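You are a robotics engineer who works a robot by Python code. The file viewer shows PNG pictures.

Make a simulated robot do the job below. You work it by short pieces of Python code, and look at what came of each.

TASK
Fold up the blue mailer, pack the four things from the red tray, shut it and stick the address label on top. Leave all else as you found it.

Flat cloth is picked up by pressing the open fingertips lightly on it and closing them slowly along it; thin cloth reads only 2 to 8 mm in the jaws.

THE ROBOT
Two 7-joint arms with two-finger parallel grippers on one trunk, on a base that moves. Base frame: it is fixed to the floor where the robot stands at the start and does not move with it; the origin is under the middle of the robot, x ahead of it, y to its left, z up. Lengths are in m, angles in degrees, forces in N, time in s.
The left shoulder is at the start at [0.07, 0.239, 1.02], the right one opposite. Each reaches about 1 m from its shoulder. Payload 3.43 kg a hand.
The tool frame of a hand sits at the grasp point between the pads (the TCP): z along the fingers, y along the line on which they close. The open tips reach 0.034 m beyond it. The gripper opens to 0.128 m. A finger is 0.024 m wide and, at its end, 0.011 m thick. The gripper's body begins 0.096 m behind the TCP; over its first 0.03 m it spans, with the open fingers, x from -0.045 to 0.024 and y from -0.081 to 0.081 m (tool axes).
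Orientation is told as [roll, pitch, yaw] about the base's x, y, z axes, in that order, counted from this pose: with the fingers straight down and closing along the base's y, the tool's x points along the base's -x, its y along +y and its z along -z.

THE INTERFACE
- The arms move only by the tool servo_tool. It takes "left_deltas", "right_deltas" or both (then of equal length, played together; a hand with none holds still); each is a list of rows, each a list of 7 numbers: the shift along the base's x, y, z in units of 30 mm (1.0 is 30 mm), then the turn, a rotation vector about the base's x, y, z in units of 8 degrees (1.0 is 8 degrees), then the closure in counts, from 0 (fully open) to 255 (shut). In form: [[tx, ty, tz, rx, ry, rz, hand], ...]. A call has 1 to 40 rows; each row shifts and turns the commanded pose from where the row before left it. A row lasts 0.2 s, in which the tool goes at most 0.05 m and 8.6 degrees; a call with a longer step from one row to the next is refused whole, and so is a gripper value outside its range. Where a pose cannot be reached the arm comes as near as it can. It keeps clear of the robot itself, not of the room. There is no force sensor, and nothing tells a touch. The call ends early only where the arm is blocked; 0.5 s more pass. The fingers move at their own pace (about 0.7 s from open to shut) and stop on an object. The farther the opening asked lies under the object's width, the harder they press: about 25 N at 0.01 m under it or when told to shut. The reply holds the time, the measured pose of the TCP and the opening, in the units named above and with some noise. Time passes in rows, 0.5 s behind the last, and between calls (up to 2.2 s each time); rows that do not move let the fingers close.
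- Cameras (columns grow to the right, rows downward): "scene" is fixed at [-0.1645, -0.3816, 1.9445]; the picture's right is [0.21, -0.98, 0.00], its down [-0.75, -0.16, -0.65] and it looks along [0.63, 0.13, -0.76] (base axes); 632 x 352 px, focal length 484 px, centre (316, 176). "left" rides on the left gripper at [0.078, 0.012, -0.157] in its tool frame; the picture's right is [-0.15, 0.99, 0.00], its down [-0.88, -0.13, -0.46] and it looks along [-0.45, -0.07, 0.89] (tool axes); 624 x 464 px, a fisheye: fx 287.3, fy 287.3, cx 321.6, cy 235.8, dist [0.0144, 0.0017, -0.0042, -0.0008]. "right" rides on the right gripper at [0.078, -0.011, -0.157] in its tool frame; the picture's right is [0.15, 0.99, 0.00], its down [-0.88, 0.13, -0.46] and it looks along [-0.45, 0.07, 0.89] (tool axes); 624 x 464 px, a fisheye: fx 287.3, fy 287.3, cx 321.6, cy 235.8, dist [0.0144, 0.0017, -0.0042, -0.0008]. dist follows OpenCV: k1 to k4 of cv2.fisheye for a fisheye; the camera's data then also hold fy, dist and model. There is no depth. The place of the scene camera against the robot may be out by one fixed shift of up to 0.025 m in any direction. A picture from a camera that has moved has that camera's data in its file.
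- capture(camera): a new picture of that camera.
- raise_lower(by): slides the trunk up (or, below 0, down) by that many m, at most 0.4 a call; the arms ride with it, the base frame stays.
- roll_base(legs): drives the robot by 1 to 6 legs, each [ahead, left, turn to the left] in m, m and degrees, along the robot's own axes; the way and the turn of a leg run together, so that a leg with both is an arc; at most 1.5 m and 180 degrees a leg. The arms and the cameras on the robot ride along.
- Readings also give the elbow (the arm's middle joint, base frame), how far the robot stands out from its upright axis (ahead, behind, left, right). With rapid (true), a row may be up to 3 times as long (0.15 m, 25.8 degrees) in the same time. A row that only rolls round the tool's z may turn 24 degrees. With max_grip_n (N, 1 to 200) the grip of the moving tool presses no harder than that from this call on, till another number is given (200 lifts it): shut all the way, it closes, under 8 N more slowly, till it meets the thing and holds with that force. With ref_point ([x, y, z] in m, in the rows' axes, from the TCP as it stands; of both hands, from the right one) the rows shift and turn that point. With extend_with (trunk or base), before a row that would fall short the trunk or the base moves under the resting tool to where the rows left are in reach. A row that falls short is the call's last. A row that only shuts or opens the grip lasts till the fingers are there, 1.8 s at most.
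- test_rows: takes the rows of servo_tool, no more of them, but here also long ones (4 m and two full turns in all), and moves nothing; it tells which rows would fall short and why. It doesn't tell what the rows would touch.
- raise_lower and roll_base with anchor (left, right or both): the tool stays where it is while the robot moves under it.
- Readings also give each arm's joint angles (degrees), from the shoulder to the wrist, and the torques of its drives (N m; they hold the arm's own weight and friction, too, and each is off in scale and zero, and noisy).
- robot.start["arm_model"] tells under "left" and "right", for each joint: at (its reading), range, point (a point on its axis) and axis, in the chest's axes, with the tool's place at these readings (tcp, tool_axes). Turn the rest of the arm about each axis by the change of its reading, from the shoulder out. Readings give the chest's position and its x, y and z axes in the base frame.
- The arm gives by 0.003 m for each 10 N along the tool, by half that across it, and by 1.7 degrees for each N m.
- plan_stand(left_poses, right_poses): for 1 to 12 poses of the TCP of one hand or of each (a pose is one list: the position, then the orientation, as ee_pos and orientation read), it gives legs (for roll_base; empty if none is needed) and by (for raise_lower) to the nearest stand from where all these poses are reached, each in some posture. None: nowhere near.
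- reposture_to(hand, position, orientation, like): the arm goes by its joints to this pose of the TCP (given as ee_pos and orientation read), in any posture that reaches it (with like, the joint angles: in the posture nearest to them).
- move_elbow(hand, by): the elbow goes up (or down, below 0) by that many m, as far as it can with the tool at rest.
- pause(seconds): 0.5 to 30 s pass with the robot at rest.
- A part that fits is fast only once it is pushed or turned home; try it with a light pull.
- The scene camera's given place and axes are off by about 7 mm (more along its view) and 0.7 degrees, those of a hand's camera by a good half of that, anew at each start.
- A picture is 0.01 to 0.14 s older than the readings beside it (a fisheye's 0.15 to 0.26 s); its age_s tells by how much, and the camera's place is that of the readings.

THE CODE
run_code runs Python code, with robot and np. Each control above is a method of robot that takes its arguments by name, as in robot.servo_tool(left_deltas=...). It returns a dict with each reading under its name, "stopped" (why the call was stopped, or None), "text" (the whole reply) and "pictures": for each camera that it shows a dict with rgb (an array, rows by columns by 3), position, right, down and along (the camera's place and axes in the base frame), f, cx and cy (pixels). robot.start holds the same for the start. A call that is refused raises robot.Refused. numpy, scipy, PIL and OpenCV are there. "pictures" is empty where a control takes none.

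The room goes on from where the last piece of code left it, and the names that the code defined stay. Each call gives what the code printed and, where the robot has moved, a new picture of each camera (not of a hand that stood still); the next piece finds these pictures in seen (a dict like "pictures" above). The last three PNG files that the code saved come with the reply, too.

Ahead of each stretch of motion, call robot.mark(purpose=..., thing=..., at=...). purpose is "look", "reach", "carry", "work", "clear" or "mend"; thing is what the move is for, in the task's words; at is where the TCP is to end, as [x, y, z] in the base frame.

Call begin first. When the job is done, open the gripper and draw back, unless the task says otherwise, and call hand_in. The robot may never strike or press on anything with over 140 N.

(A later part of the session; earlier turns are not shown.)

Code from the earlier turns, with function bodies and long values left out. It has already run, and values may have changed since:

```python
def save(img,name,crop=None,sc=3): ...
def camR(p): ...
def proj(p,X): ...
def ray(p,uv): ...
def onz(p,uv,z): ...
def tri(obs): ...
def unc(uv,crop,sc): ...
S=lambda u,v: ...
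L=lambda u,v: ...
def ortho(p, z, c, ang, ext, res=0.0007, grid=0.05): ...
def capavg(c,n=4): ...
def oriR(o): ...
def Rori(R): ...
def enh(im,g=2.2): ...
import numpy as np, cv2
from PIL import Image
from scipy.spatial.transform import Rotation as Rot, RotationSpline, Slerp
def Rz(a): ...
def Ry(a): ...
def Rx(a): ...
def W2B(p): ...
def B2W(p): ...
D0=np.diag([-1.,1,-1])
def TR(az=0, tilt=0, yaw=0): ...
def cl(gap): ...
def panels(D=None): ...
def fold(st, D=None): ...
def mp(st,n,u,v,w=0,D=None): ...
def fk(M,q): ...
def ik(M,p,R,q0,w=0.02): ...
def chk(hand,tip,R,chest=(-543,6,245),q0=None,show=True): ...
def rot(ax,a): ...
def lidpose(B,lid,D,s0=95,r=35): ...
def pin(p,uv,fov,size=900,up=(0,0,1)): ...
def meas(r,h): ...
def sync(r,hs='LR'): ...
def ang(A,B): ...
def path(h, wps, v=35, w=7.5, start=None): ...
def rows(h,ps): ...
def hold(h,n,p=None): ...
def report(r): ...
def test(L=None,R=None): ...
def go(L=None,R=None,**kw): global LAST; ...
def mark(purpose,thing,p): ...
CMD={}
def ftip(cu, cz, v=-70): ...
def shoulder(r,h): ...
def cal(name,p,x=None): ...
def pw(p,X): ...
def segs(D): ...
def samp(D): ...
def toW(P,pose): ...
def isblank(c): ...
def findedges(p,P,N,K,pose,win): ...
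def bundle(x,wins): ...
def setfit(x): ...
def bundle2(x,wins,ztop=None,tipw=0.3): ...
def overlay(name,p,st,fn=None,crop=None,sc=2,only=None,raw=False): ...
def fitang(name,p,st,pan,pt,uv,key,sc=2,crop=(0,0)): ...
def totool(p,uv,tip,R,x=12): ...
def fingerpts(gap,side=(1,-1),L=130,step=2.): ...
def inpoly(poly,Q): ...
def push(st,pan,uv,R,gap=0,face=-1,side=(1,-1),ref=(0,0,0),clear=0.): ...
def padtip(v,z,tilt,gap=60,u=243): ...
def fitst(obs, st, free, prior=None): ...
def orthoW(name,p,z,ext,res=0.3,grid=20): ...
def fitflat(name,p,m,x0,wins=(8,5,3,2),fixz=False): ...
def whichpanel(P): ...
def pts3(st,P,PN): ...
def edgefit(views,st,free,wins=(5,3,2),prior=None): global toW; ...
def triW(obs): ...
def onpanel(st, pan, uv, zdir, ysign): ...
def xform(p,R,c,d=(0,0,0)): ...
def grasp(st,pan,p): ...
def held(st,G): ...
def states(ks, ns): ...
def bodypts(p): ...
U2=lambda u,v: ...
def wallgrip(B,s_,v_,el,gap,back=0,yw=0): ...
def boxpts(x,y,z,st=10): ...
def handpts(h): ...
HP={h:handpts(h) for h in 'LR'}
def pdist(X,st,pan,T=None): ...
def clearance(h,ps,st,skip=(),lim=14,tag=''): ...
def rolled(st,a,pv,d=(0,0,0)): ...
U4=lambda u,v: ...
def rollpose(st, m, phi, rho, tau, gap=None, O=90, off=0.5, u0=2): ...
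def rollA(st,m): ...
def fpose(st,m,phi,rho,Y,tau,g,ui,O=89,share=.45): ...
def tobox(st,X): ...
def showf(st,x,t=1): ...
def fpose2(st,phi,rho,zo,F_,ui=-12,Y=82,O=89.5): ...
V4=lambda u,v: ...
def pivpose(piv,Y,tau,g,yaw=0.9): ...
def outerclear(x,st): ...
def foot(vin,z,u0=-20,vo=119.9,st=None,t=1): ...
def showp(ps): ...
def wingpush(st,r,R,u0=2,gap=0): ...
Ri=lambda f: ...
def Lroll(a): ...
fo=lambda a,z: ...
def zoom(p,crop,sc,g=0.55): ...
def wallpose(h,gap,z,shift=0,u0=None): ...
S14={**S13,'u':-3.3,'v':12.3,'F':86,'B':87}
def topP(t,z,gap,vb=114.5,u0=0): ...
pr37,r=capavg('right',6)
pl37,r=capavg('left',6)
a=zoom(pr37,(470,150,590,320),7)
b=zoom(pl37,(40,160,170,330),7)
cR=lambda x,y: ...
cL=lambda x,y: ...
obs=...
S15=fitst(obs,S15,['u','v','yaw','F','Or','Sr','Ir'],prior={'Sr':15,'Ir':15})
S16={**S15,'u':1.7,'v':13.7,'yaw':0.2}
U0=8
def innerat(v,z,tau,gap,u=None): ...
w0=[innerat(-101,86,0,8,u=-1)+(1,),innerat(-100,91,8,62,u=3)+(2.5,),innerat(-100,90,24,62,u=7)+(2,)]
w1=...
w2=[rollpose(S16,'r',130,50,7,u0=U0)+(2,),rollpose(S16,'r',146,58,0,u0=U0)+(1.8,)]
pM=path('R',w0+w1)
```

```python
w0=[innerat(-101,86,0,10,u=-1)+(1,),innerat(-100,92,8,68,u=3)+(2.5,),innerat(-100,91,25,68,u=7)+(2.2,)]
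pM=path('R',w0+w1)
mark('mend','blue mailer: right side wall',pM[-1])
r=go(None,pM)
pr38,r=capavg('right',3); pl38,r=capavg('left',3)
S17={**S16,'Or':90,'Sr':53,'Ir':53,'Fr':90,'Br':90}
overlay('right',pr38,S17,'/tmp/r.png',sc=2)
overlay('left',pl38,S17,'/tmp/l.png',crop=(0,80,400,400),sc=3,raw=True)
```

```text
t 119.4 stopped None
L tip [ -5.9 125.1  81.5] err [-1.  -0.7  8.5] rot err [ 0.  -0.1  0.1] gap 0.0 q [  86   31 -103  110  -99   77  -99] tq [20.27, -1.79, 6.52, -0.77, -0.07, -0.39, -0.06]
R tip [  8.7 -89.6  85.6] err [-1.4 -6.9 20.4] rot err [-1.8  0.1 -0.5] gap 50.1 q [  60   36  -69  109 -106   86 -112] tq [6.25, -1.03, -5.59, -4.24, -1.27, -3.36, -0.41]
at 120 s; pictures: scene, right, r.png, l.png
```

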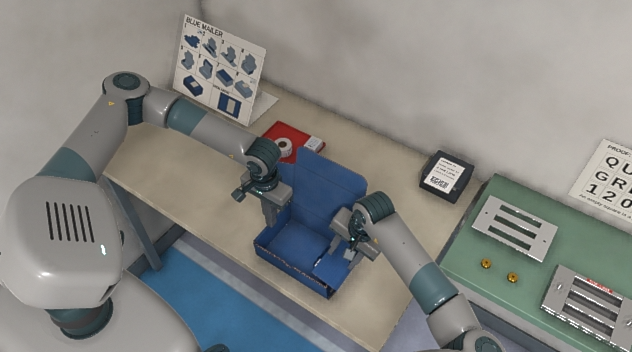

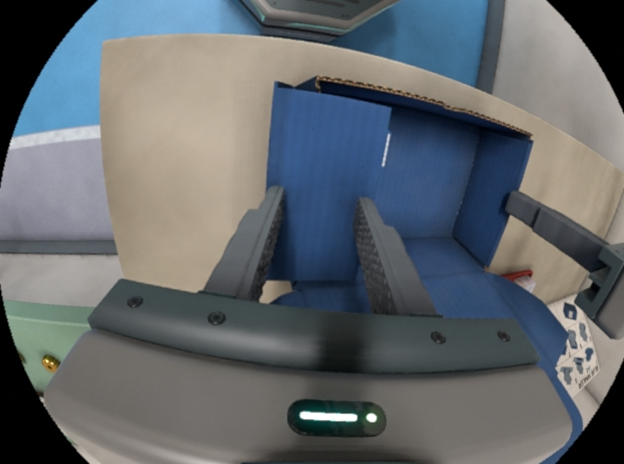

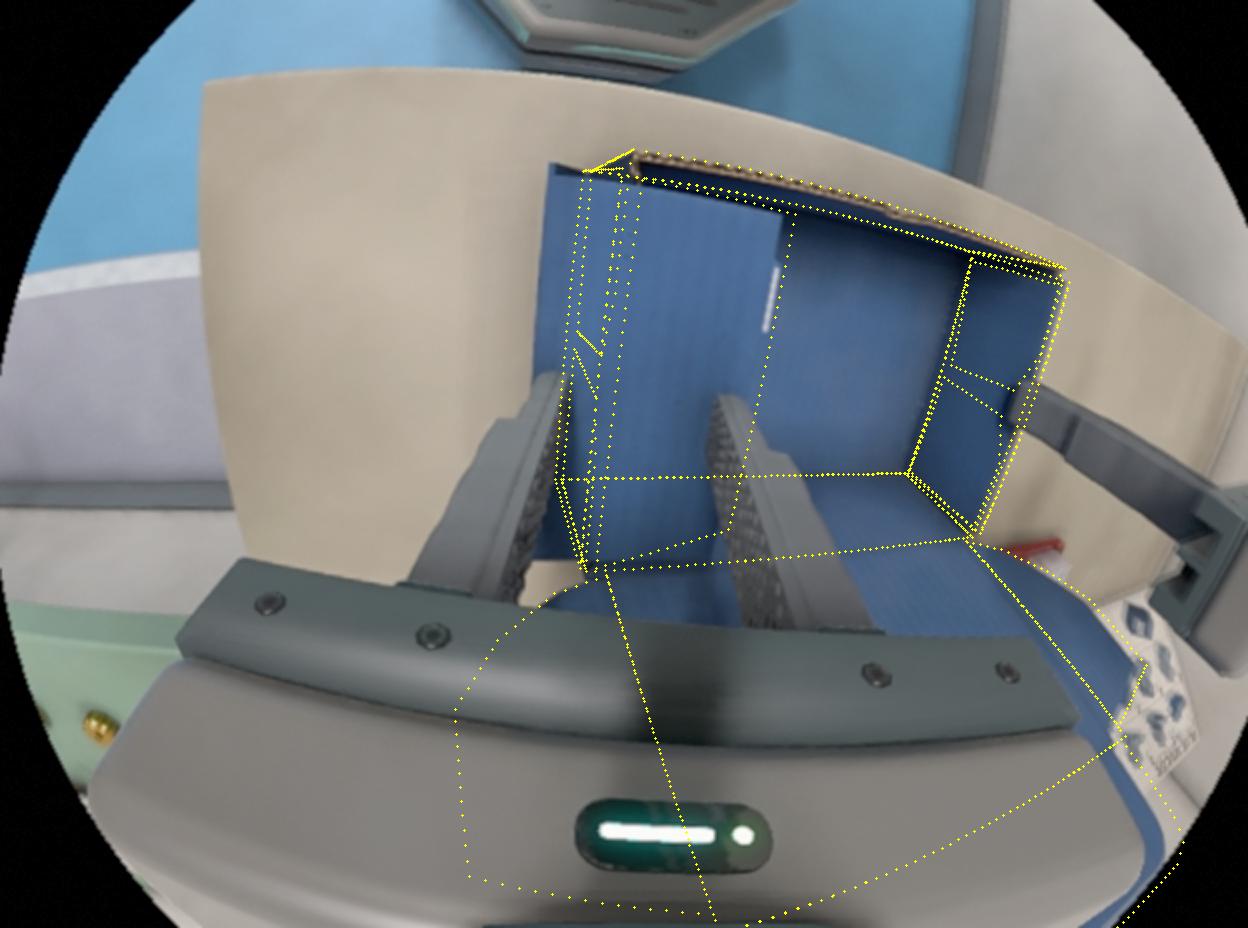

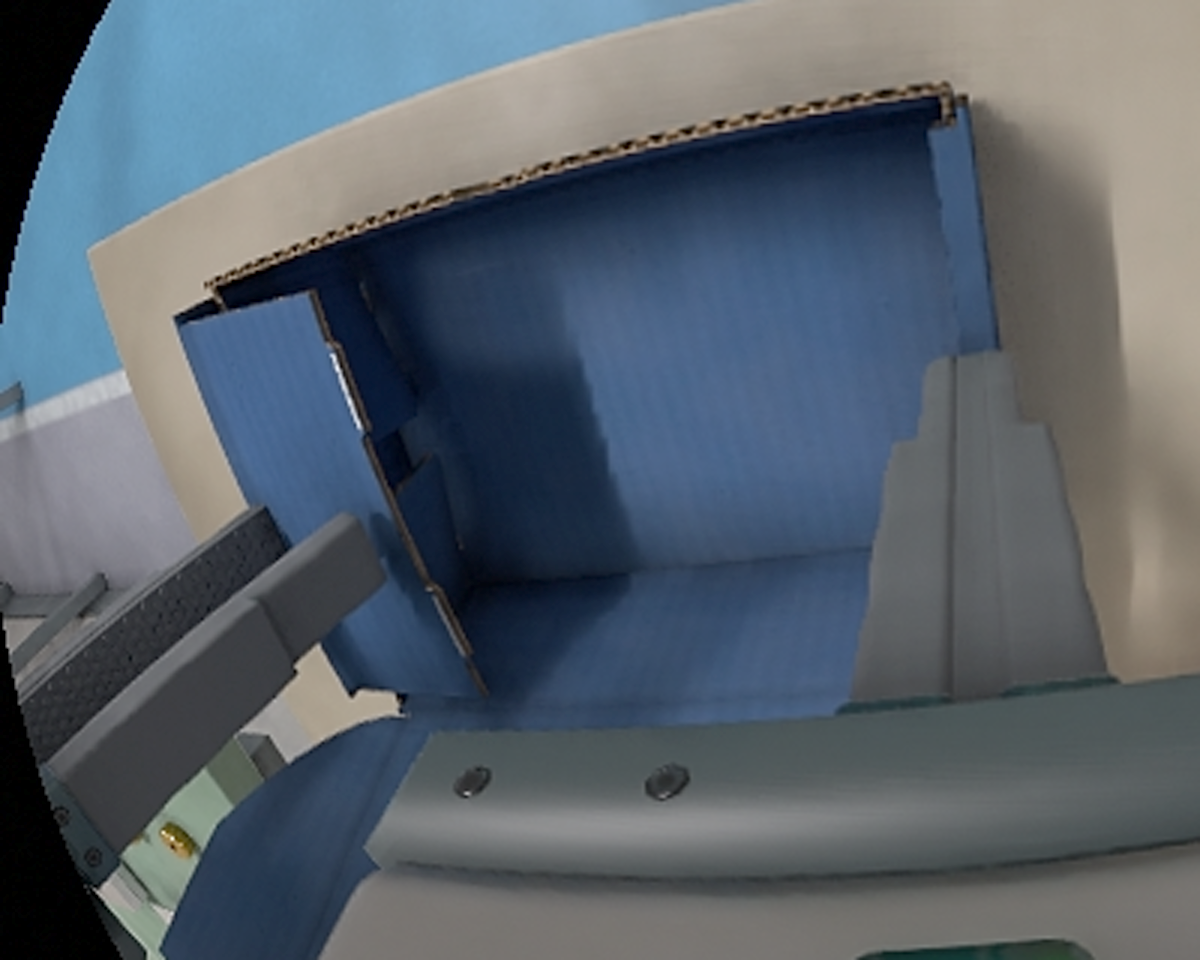

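```python
c0=CMD['R']
pM=path('R',[(c0[0]+[0,-6,26],c0[1],50,1.5),innerat(-85,122,24,62)+(2,),innerat(-103,128,33,90)+(2,)])
showp(pM)
mark('mend','blue mailer: right side wall',pM[-1])
r=go(None,pM)
pr39,r=capavg('right',3); pl39,r=capavg('left',3)
S18={**S16,'Or':50,'Sr':47,'Ir':55,'Fr':84,'Br':84}
overlay('right',pr39,S18,'/tmp/r.png',sc=2)
overlay('left',pl39,S18,'/tmp/l.png',crop=(0,80,400,400),sc=3)
```

```text
[ 10.  -85.5  82.7] z [-0.    0.29 -0.96] y [-0.    0.96  0.29] g 49.9
[ 10.  -91.3  95.3] z [-0.    0.31 -0.95] y [-0.    0.95  0.31] g 52.0
[   9.9 -102.8  105.8] z [-0.    0.36 -0.93] y [-0.    0.93  0.36] g 57.5
[   9.8 -115.5  109.4] z [-0.    0.42 -0.91] y [-0.    0.91  0.42] g 64.3
[   9.8 -127.8  108.5] z [-0.    0.48 -0.88] y [-0.    0.88  0.48] g 77.2
[   9.8 -140.7  103.5] z [-0.    0.54 -0.84] y [-0.    0.84  0.54] g 90.0
t 122.2 stopped None
L tip [ -5.7 125.1  81.4] err [-0.8 -0.7  8.4] rot err [ 0.  -0.1  0.1] gap 0.0 q [  86   31 -103  111  -99   77  -98] tq [21.11, -1.75, 6.96, -2.0, -1.09, -0.53, -0.02]
R tip [   7.9 -141.2  105.5] err [-1.9 -0.4  2. ] rot err [ 0.1 -0.2 -0.2] gap 89.5 q [  52   49  -59  110  -92   72 -129] tq [24.79, 8.79, 9.0, 3.48, 0.68, -0.88, 0.04]
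at 122 s; pictures: scene, right, r.png, l.png
```

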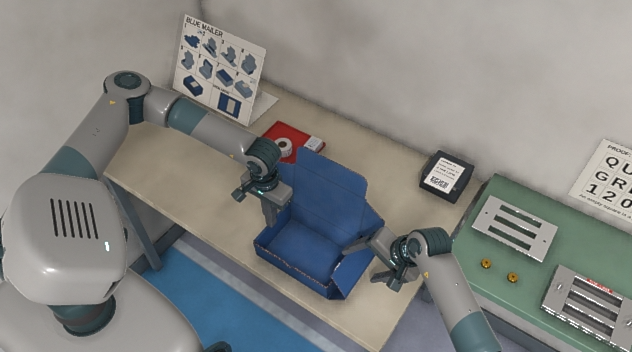

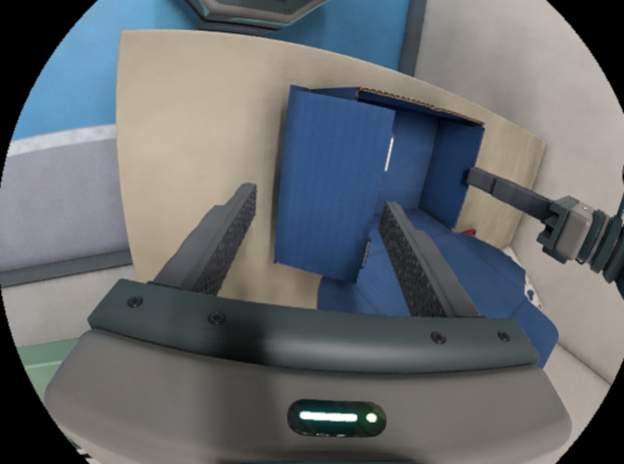

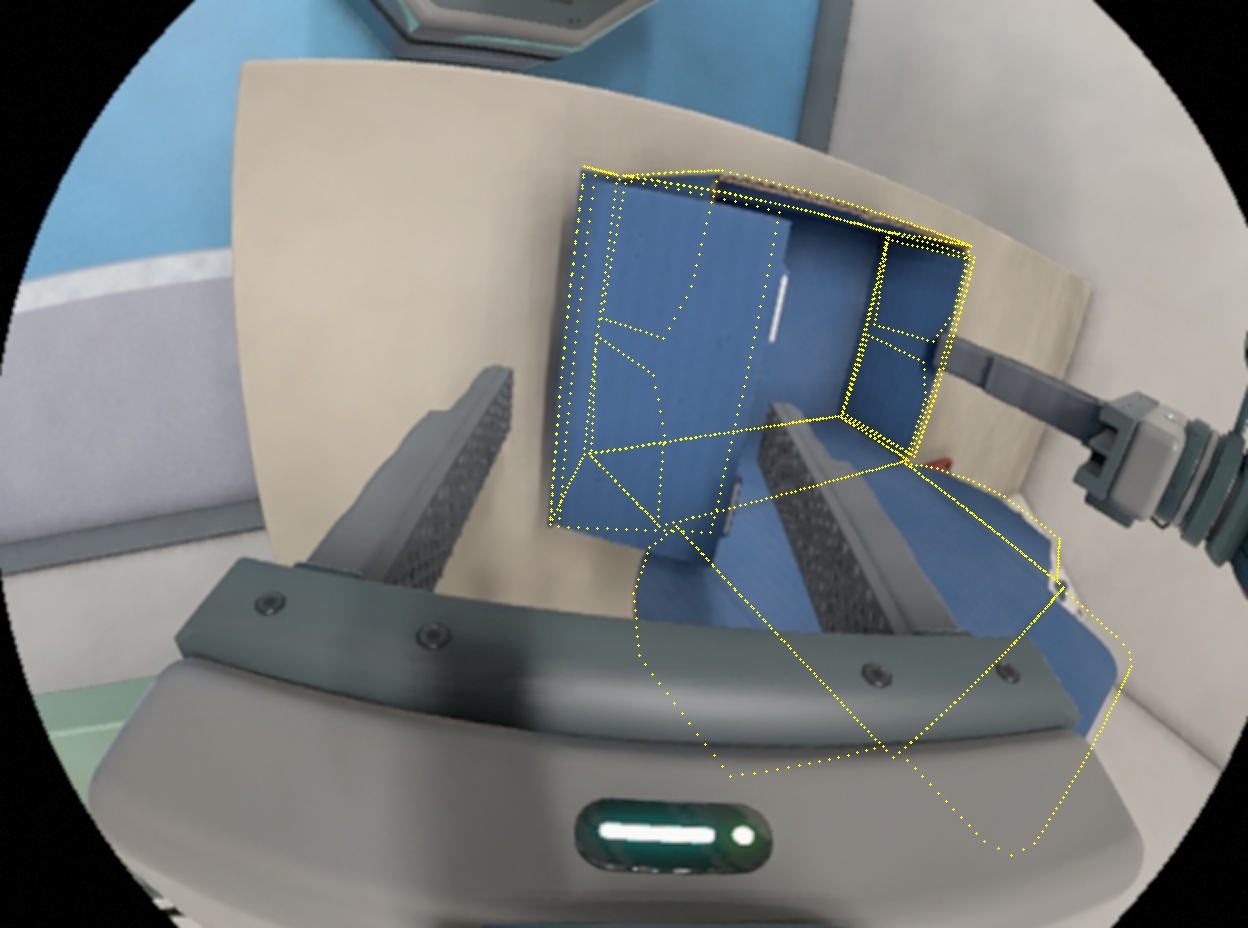

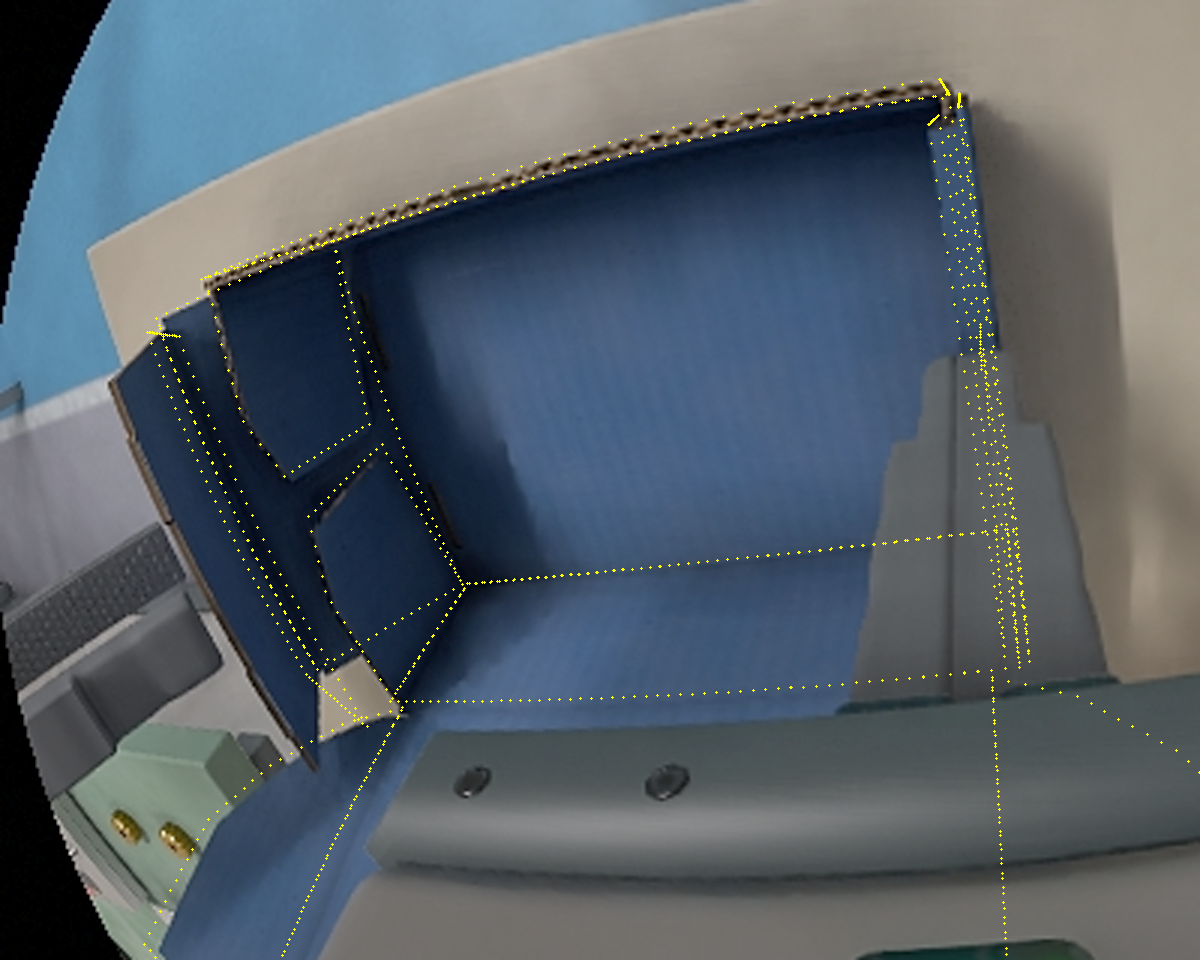

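```python
obs=[('right',pr39,'F',(-149.1,-115),cR(718,177)),('right',pr39,'Ir',(-70.9,-269.1),cR(791,222)),
('right',pr39,'Or',(-76.4,-193.2,-1.4),cR(583,171)),('right',pr39,'Sr',(73.4,-193.2,-1.4),cR(551,523)),('right',pr39,'Ir',(70.9,-269.1),cR(712,566)),
('left',pl39,'F',(-149.1,115),cL(945,88)),('left',pl39,'F',(-149.1,-115),cL(208,286)),('left',pl39,'Ir',(-70.9,-269.1),cL(113,383)),('left',pl39,'Ir',(70.9,-269.1),cL(316,768)),('left',pl39,'Or',(-76.4,-193.2),cL(162,320))]
S18=fitst(obs,S18,['u','v','yaw','F','Or','Sr','Ir'],prior={'Sr':15,'Ir':15,'u':2,'v':2,'yaw':.5})
for n,pt in (('Or',(0,-193.2)),('Sr',(0,-200.2)),('Ir',(0,-269.1))): print(n,np.round(mp(S18,n,*pt),1))
overlay('right',pr39,S18,'/tmp/r.png',sc=2)
c0=CMD['R']; print(c0[0]+c0[1]@[0,45,0],c0[0]-c0[1]@[0,45,0])
```

```text
{'u': 3.7, 'v': 14.7, 'yaw': 0.3, 'F': 85.1, 'Or': 50.4, 'Sr': 41.1, 'Ir': 40.3} [ 2.3  0.  -0.2 -0.9  0.3  0.7 -0.3  0.1  0.2  0.5 -0.1  0.1 -1.   0.1 -0.3 -1.5  0.2 -0.  -0.9  1.  -0.4 -1.   1.   0.5  0.2]
Or [   4.6 -151.3   64.6]
Sr [   4.6 -151.1   71.6]
Ir [   4.3 -105.2  123. ]
[   9.7 -103.   128. ] [   9.9635 -178.4799   78.9825]
at 122 s; pictures: r.png
```

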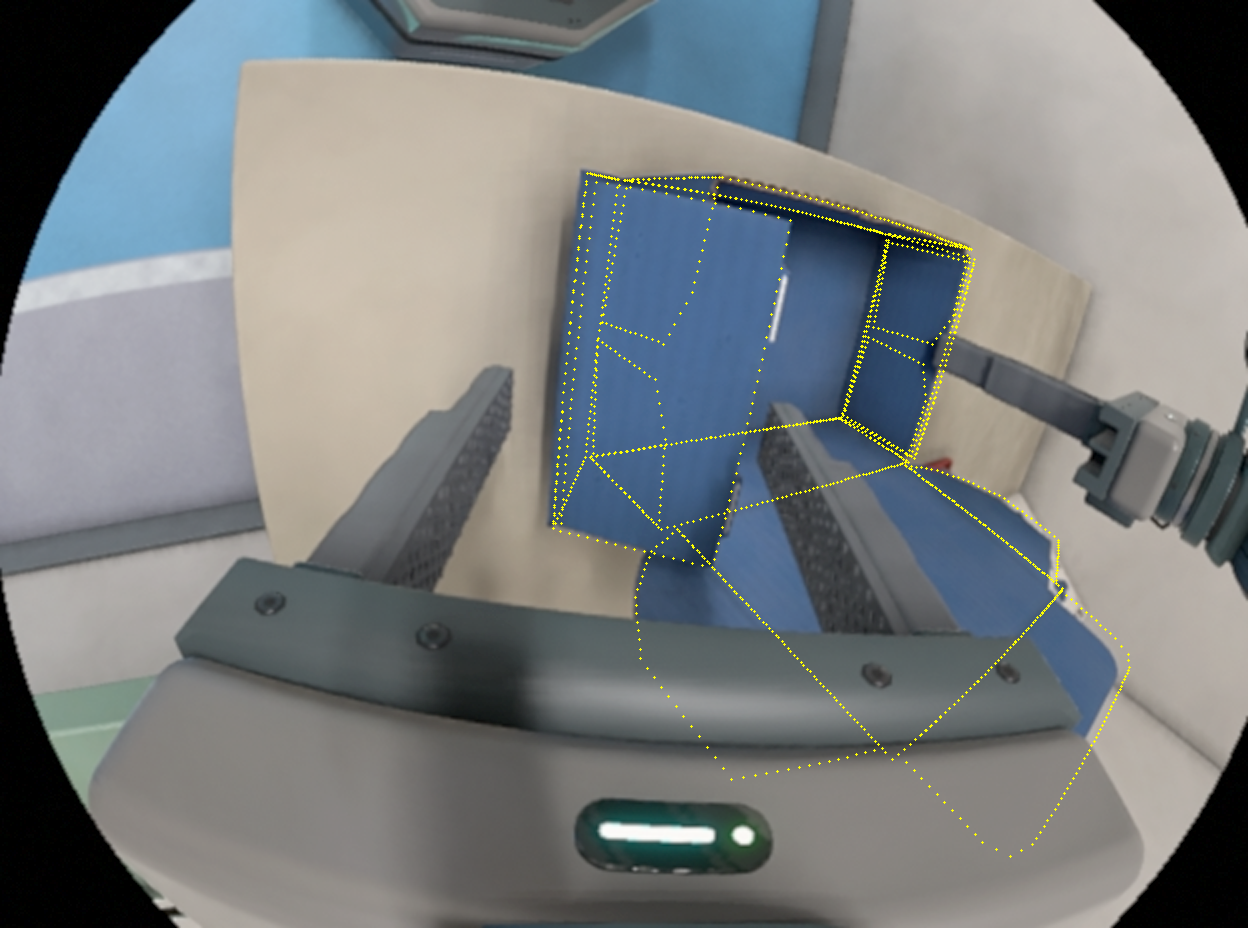

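```python
S18={**S18,'u':3.2,'v':14.4}
U0=8
q1=[rollpose(S18,'r',79,48,44,68,O=50,u0=U0)+(2,),rollpose(S18,'r',98,48,50,O=56,off=5,u0=U0)+(2,),rollpose(S18,'r',93,47,44,O=68,off=1,u0=U0)+(1.7,)]
q2=[rollpose(S18,'r',88,46,35,O=80,u0=U0)+(1.7,),rollpose(S18,'r',90,46,26,O=89,u0=U0)+(1.6,),rollpose(S18,'r',108,46,17,u0=U0)+(1.6,)]
for w_ in q1+q2:
    print(np.round(w_[0],1),np.round(w_[1][:,2],2),round(w_[2],1),'inner',np.round(w_[0]+w_[1]@[0,w_[2]/2,0],1)[1:],'outer',np.round(w_[0]-w_[1]@[0,w_[2]/2,0],1)[1:])
pM=path('R',q1); test(None,pM+path('R',q2,start=pM[-1]))
mark('mend','blue mailer: right side wall',pM[-1])
r=go(None,pM)
pr40,r=capavg('right',3); pl40,r=capavg('left',3)
S19={**S18,'Or':68,'Sr':46,'Ir':46}
overlay('right',pr40,S19,'/tmp/r.png',sc=2)
overlay('left',pl40,S19,'/tmp/l.png',crop=(0,80,400,400),sc=3)
```

```text
[  12.1 -151.2   82.6] [-0.    0.69 -0.72] 68 inner [-126.7  106.2] outer [-175.6   58.9]
[  11.9 -123.7   73.8] [-0.    0.77 -0.64] 56.9 inner [-105.4   95.6] outer [-142.   52.]
[  11.8 -108.5   78.8] [-0.    0.69 -0.72] 53.9 inner [-89.2  97.5] outer [-127.9   60.1]
[ 11.8 -94.4  80.9] [-0.    0.57 -0.82] 53.1 inner [-72.6  96.1] outer [-116.1   65.6]
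[ 11.7 -82.8  76.9] [-0.    0.44 -0.9 ] 53.3 inner [-58.8  88.6] outer [-106.7   65.2]
[ 11.7 -81.9  66.6] [-0.    0.29 -0.96] 49.9 inner [-58.   73.9] outer [-105.7   59.4]
11 rows: every row is in reach
t 124.3 stopped None
L tip [ -5.7 125.1  81.4] err [-0.8 -0.7  8.4] rot err [ 0.  -0.1  0.1] gap 0.0 q [  86   31 -103  111  -99   77  -98] tq [20.31, -1.67, 6.97, -2.31, -0.95, -0.62, -0.18]
R tip [  11.6 -107.5   80.1] err [-0.3  1.   1.3] rot err [-0.1  0.1  0.2] gap 54.1 q [  46   48  -57  106  -87   63 -138] tq [25.27, 11.01, 9.69, 5.2, 0.98, -0.91, -0.06]
at 124 s; pictures: scene, right, r.png, l.png
```

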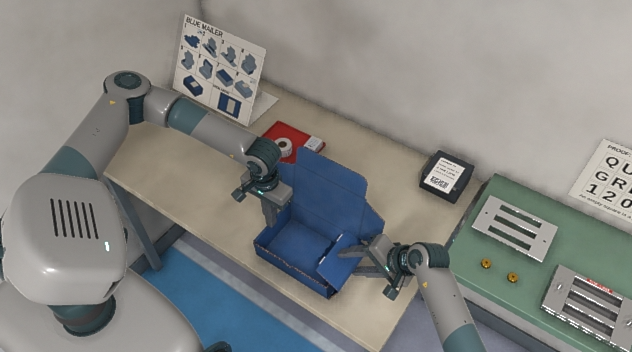

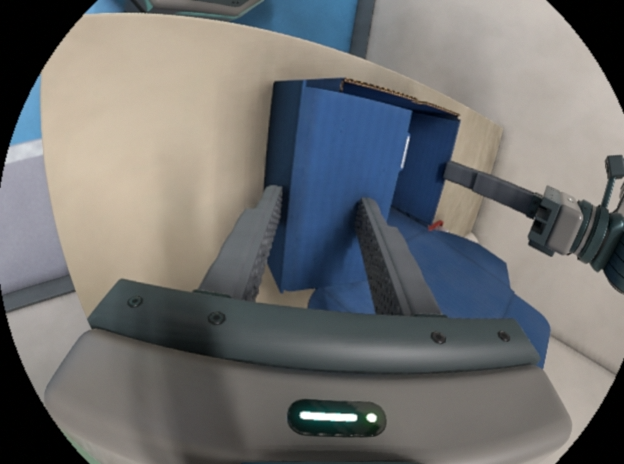

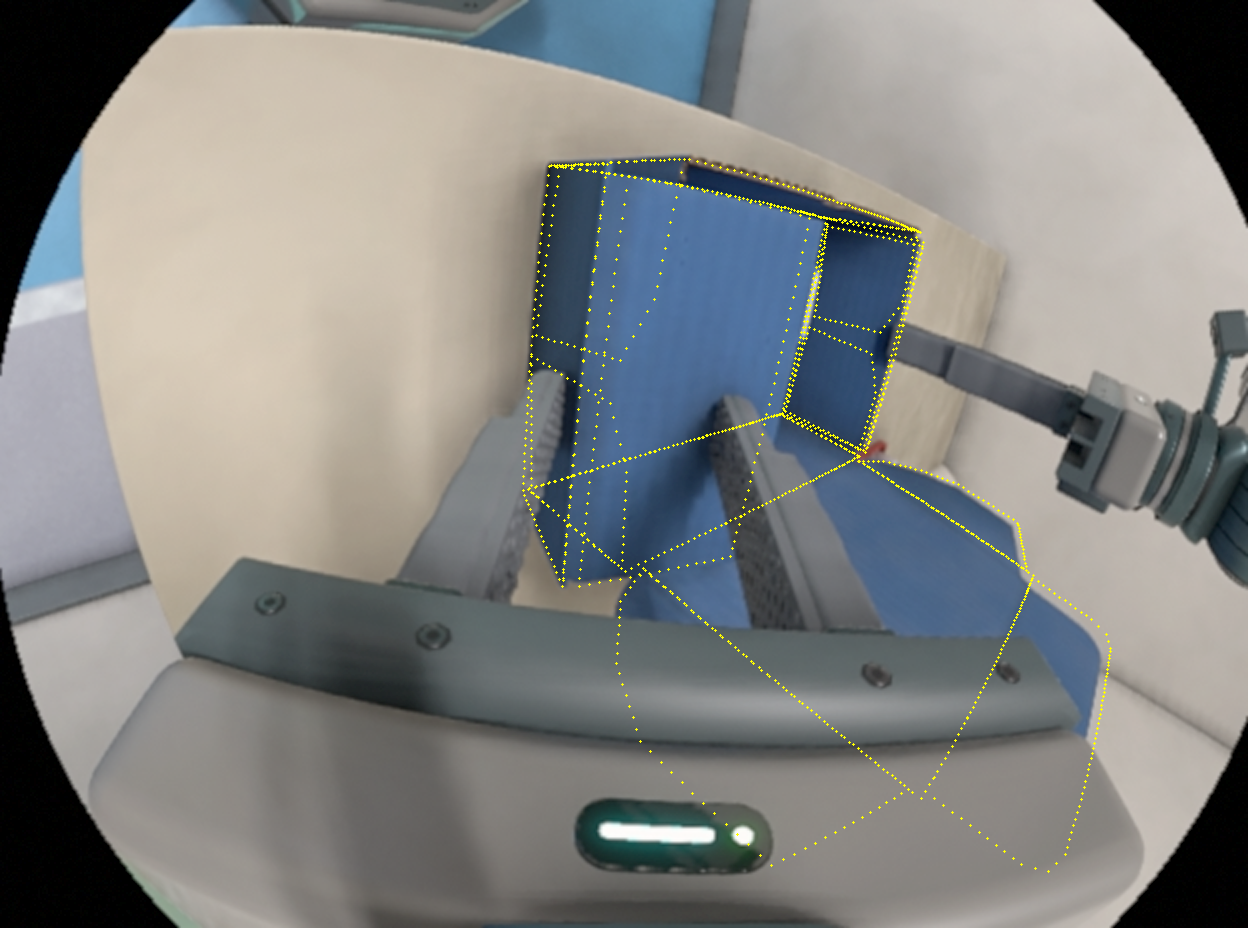

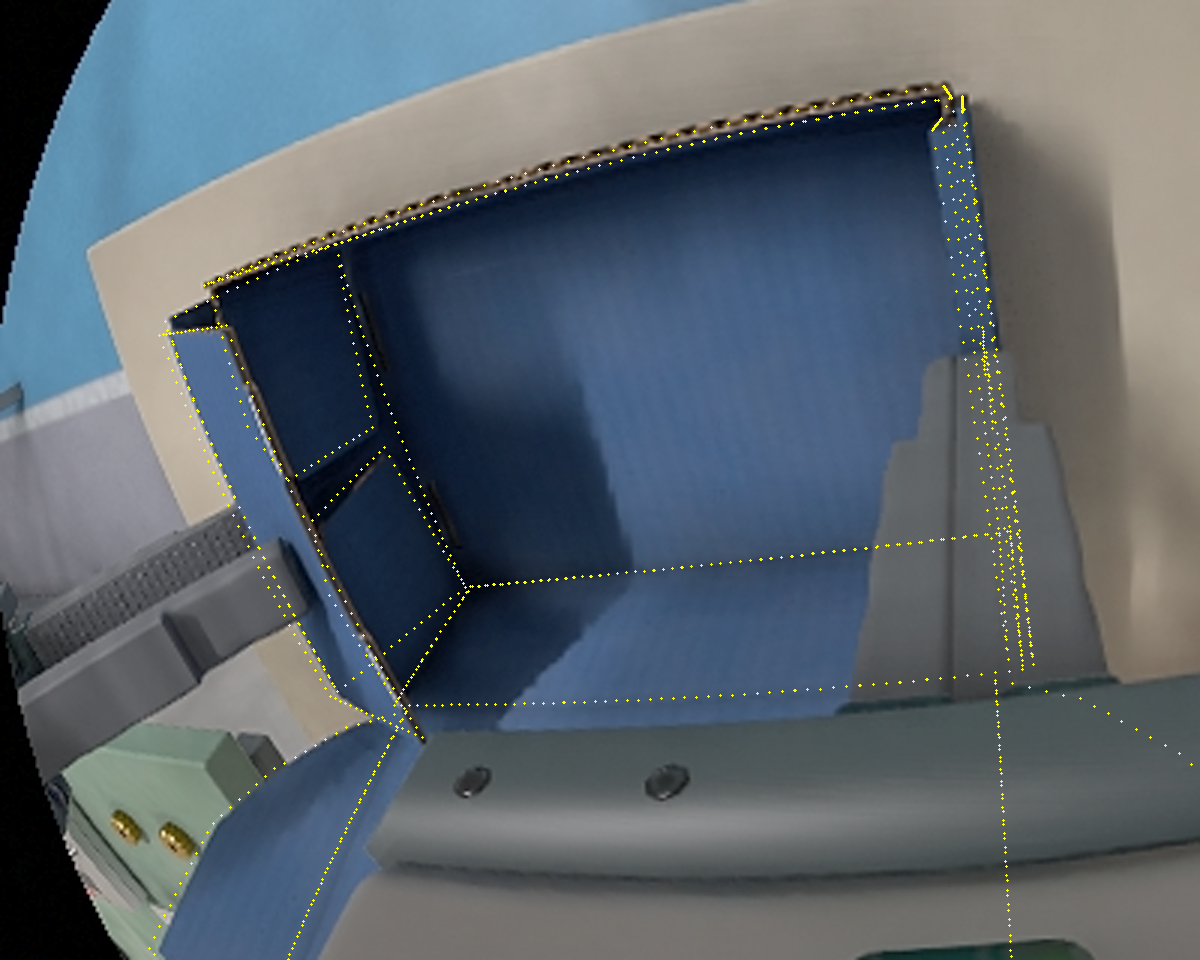

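```python
q3=[rollpose(S18,'r',130,50,7,u0=U0)+(2.2,),rollpose(S18,'r',146,58,0,u0=U0)+(1.8,)]
pM=path('R',q2+q3)
mark('mend','blue mailer: right side wall',pM[-1])
r=go(None,pM)
pr41,r=capavg('right',3); pl41,r=capavg('left',3)
S20={**S18,'Or':90,'Sr':75,'Ir':65,'Fr':90,'Br':90}
overlay('right',pr41,S20,'/tmp/r.png',sc=2)
overlay('left',pl41,S20,'/tmp/l.png',crop=(0,80,400,400),sc=3,raw=True)
```

```text
t 126.7 stopped None
L tip [ -5.7 125.1  81.4] err [-0.8 -0.7  8.4] rot err [-0.1 -0.1 -0. ] gap 0.0 q [  86   31 -103  111  -99   77  -98] tq [20.6, -1.55, 6.59, -1.88, -0.8, -0.35, -0.13]
R tip [ 11.8 -84.5  41.2] err [0.1 1.1 2.5] rot err [-0.2  0.2  0.1] gap 41.0 q [  64   28  -78  105 -113   95 -106] tq [30.13, -0.42, 8.41, 4.41, 0.39, -0.93, -0.07]
at 127 s; pictures: scene, right, r.png, l.png
```

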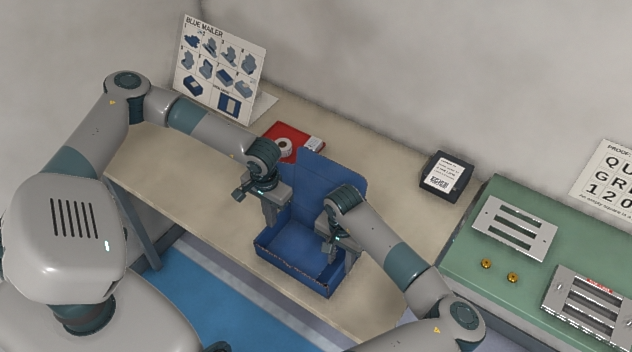

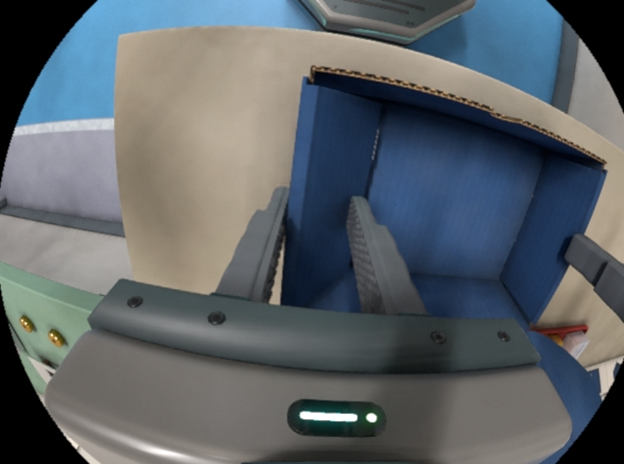

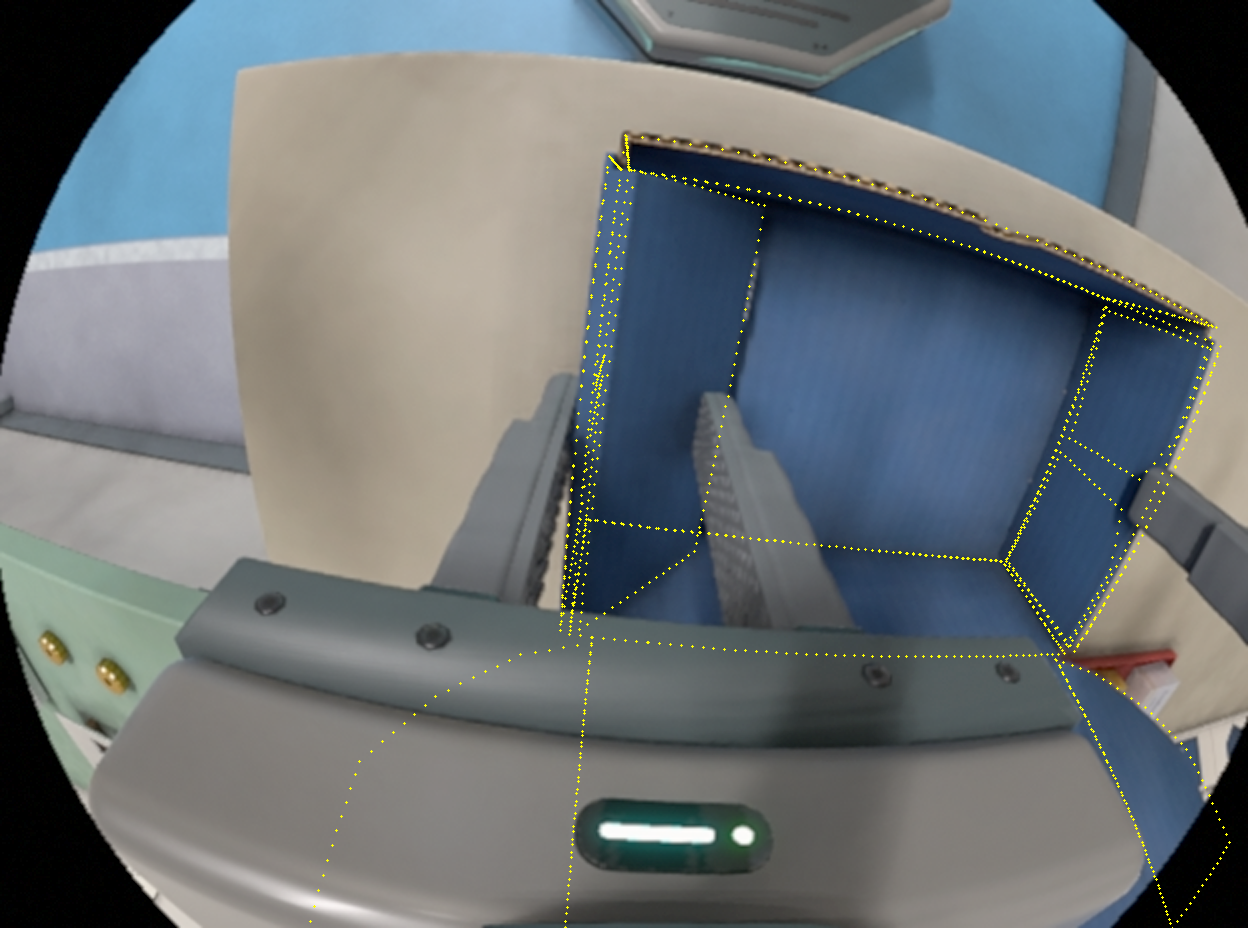

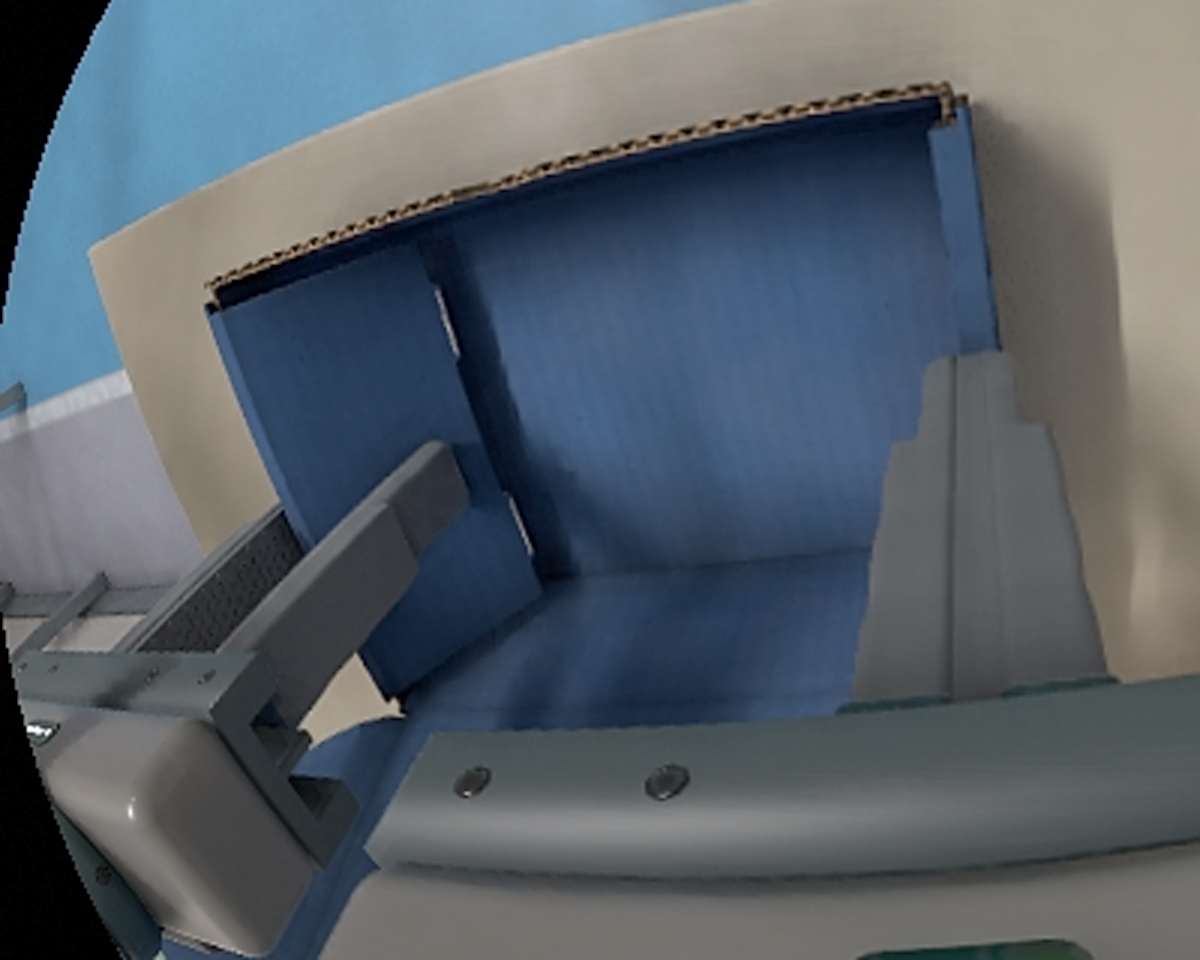

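```python
S20={**S20,'v':14.8}
fo=lambda a,z: foot(a,z,u0=U0,st=S20,t=-1)
last=fo(110.5,12.5); last=(last[0],last[1],0.)
pFt=path('R',[fo(79,22)+(2,),fo(87,15.5)+(1.5,),fo(100,14.5)+(2,),last+(2,)])
pFt+=hold('R',1,pFt[-1])
mark('mend','blue mailer: right side wall',pFt[-1])
r=go(None,pFt)
pr42,r=capavg('right',6); pl42,r=capavg('left',6)
a=zoom(pl42,(50,150,200,330),6); b=zoom(pr42,(474,140,624,320),6)
Image.fromarray(np.hstack([a,b])).save('/tmp/z.png')
```

```text
t 129.1 stopped None
L tip [ -5.5 127.3  81.3] err [-0.7  1.5  8.3] rot err [ 0.  -0.1  0. ] gap 0.0 q [  86   31 -103  111  -99   77  -98] tq [20.22, -2.42, 6.43, -1.14, -0.42, -0.52, -0.06]
R tip [ 11.1 -97.2  18.9] err [-0.7  3.1  6.4] rot err [0.2 0.  0.2] gap 8.6 q [  62   29  -79  104 -114   92 -108] tq [22.93, 4.98, 4.29, 1.83, 0.26, 0.38, 0.03]
at 129 s; pictures: scene, right, z.png
```

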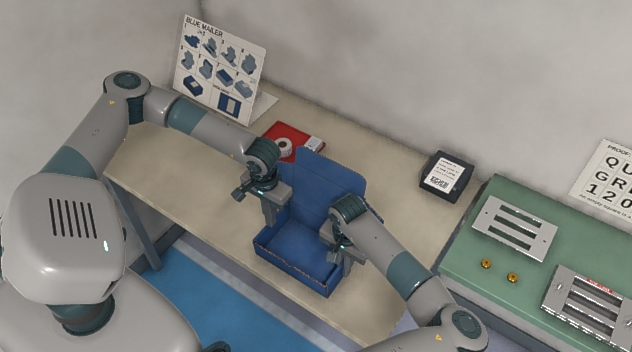

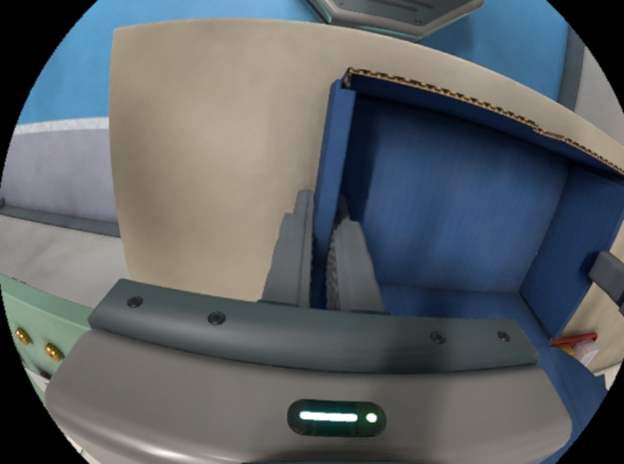

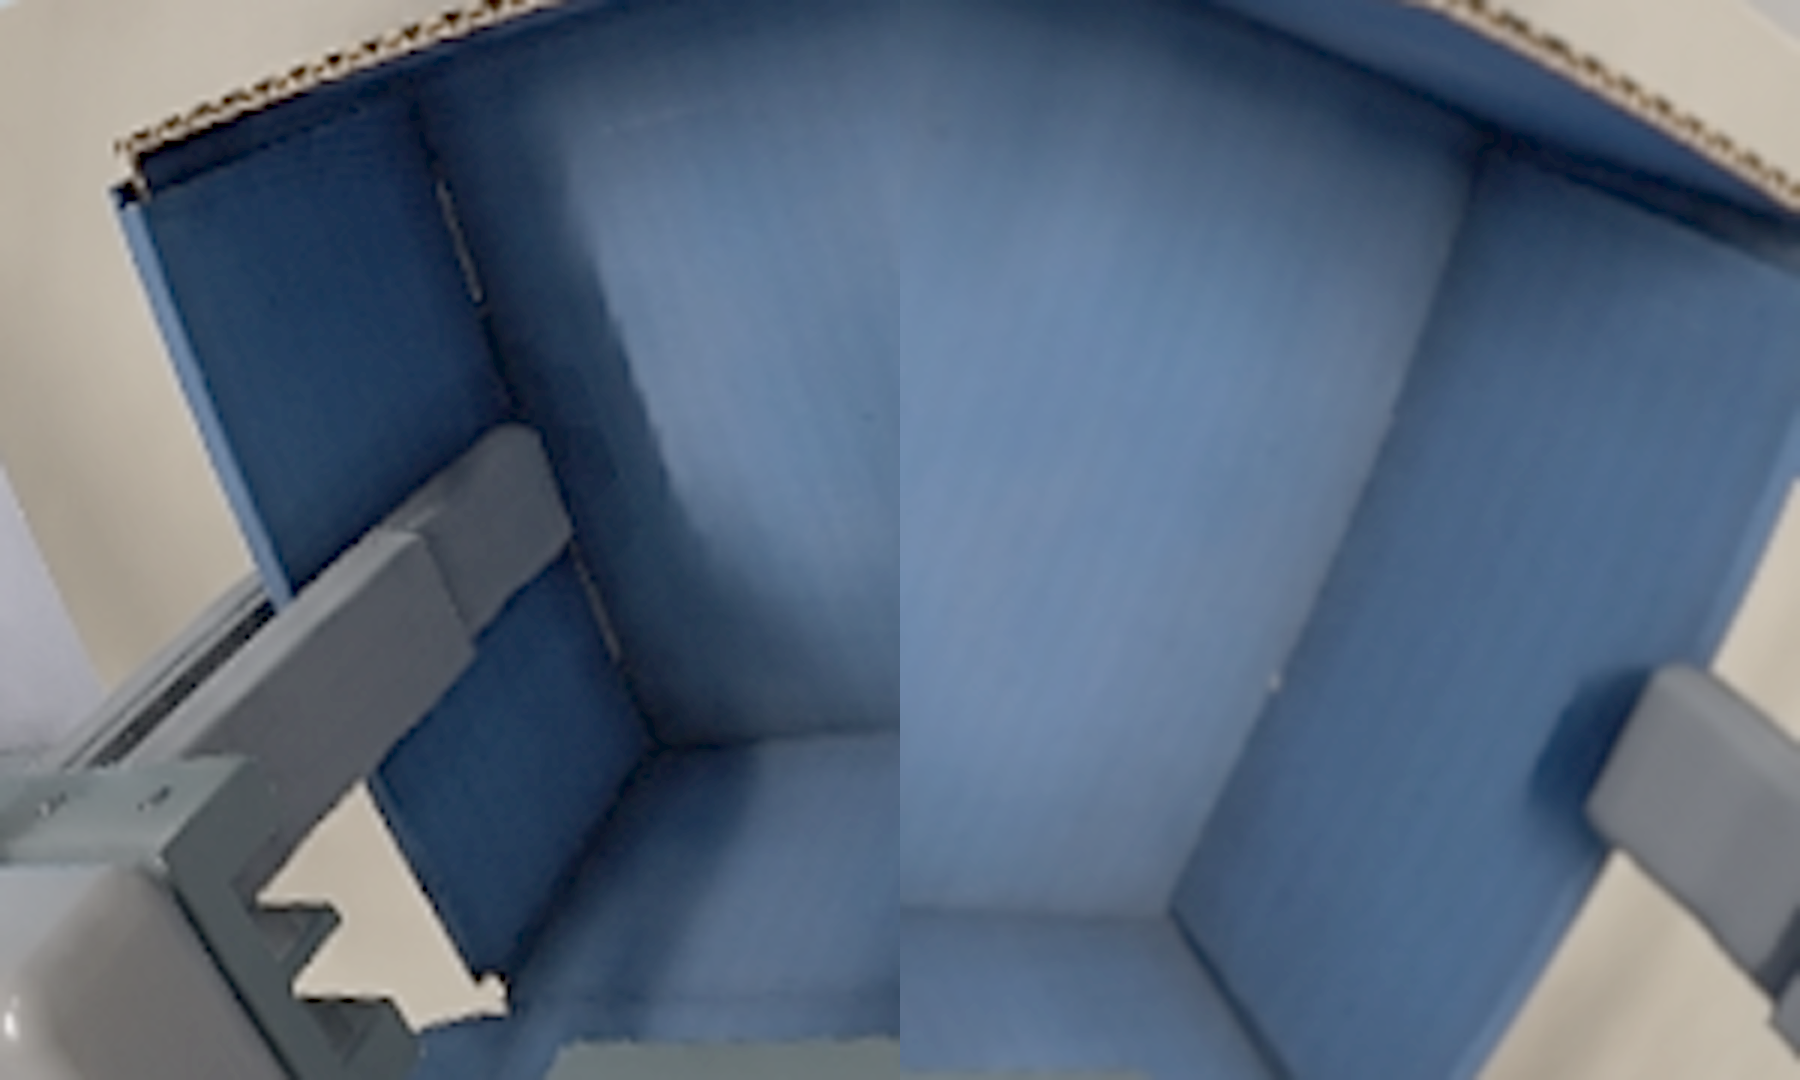

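```python
S21={**S20,'v':17.3,'Sr':80,'Ir':100}
RP2=TR(-90,60,90); print(np.round(RP2,2))
def tipfor(edge,R): return np.array(edge,float)+R@[11,0,0.5]
sl=Slerp([0,1],Rot.from_matrix([CMD['L'][1],RP2])); Ri=lambda f: sl(f).as_matrix()
tP=tipfor((-38,-95,89),RP2); print(tP)
pX=path('L',[((-5,126,90),Ri(0),0,1),((-14,105,112),Ri(.15),0,2),((-32,10,125),Ri(.65),0,4.5),((-38,-75,118),Ri(.97),0,3),(tP,RP2,0,2)],w=8.3)
showp(pX); test(pX,None)
clearance('L',pX,S21,lim=30)
from scipy.spatial import cKDTree
def handhand(pl,pr):
    out=[]
    for a,b in zip(pl,pr):
        A=np.vstack([a[0]+HP['L']@a[1].T,a[0]+fingerpts(a[2],step=6)@a[1].T]);B_=np.vstack([b[0]+HP['R']@b[1].T,b[0]+fingerpts(b[2],step=6)@b[1].T])
        out.append(int(cKDTree(A).query(B_)[0].min()))
    return out
Rm=(np.array([11.1,-97.2,18.9]),CMD['R'][1],9)
print(handhand(pX,[Rm]*len(pX)))
```

```text
[[-0.   -1.    0.  ]
 [-0.5   0.   -0.87]
 [ 0.87 -0.   -0.5 ]]
[ -38.     -100.933    98.2763]
[ -5.  126.   89.3] z [ 0.  0. -1.] y [-0.01  1.    0.  ] g 0.0
[ -8.  119.9 102.1] z [-0.05 -0.06 -1.  ] y [-0.11  0.99 -0.05] g 0.0
[-13.3 107.  111.2] z [-0.1  -0.12 -0.99] y [-0.21  0.97 -0.1 ] g 0.0
[-16.8  95.1 115. ] z [-0.14 -0.2  -0.97] y [-0.32  0.94 -0.14] g 0.0
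[-20.1  82.3 118.1] z [-0.18 -0.27 -0.95] y [-0.43  0.89 -0.18] g 0.0
[-23.1  68.5 120.6] z [-0.2  -0.35 -0.91] y [-0.53  0.82 -0.2 ] g 0.0
[-25.9  53.8 122.6] z [-0.21 -0.43 -0.88] y [-0.63  0.75 -0.21] g 0.0
[-28.4  38.2 124. ] z [-0.22 -0.51 -0.83] y [-0.72  0.66 -0.22] g 0.0
[-30.6  21.9 124.8] z [-0.21 -0.58 -0.79] y [-0.8   0.57 -0.21] g 0.0
[-32.6   4.7 125. ] z [-0.19 -0.65 -0.74] y [-0.86  0.47 -0.19] g 0.0
[-34.5 -15.9 124.3] z [-0.16 -0.71 -0.68] y [-0.92  0.36 -0.16] g 0.0
[-36.3 -38.3 122.7] z [-0.12 -0.77 -0.63] y [-0.96  0.25 -0.12] g 0.0
[-37.6 -59.5 120.5] z [-0.07 -0.82 -0.57] y [-0.99  0.14 -0.07] g 0.0
[-38.  -76.7 117.6] z [-0.02 -0.85 -0.52] y [-1.    0.04 -0.02] g 0.0
[-38.  -90.1 109.9] z [-0.01 -0.86 -0.51] y [-1.    0.02 -0.01] g 0.0
[ -38.  -100.9   98.3] z [ 0.   -0.87 -0.5 ] y [-1.  0. -0.] g 0.0
16 rows: every row is in reach
 {('fing', 'Fl'): (14, 0), ('fing', 'Bl'): (21, 0), ('fing', 'Ol'): (6, 0), ('fing', 'Sl'): (6, 0), ('fing', 'Il'): (6, 0), ('body', 'lid'): (7, 8), ('body', 'T'): (0, 7), ('body', 'Dl'): (13, 10), ('fing', 'Sr'): (3, 15), ('fing', 'Ir'): (3, 15), ('fing', 'Fr'): (9, 15), ('fing', 'Or'): (7, 15)}
[61, 65, 66, 69, 71, 73, 61, 46, 33, 21, 13, 8, 5, 8, 8, 9]
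at 129 s; pictures: scene
```

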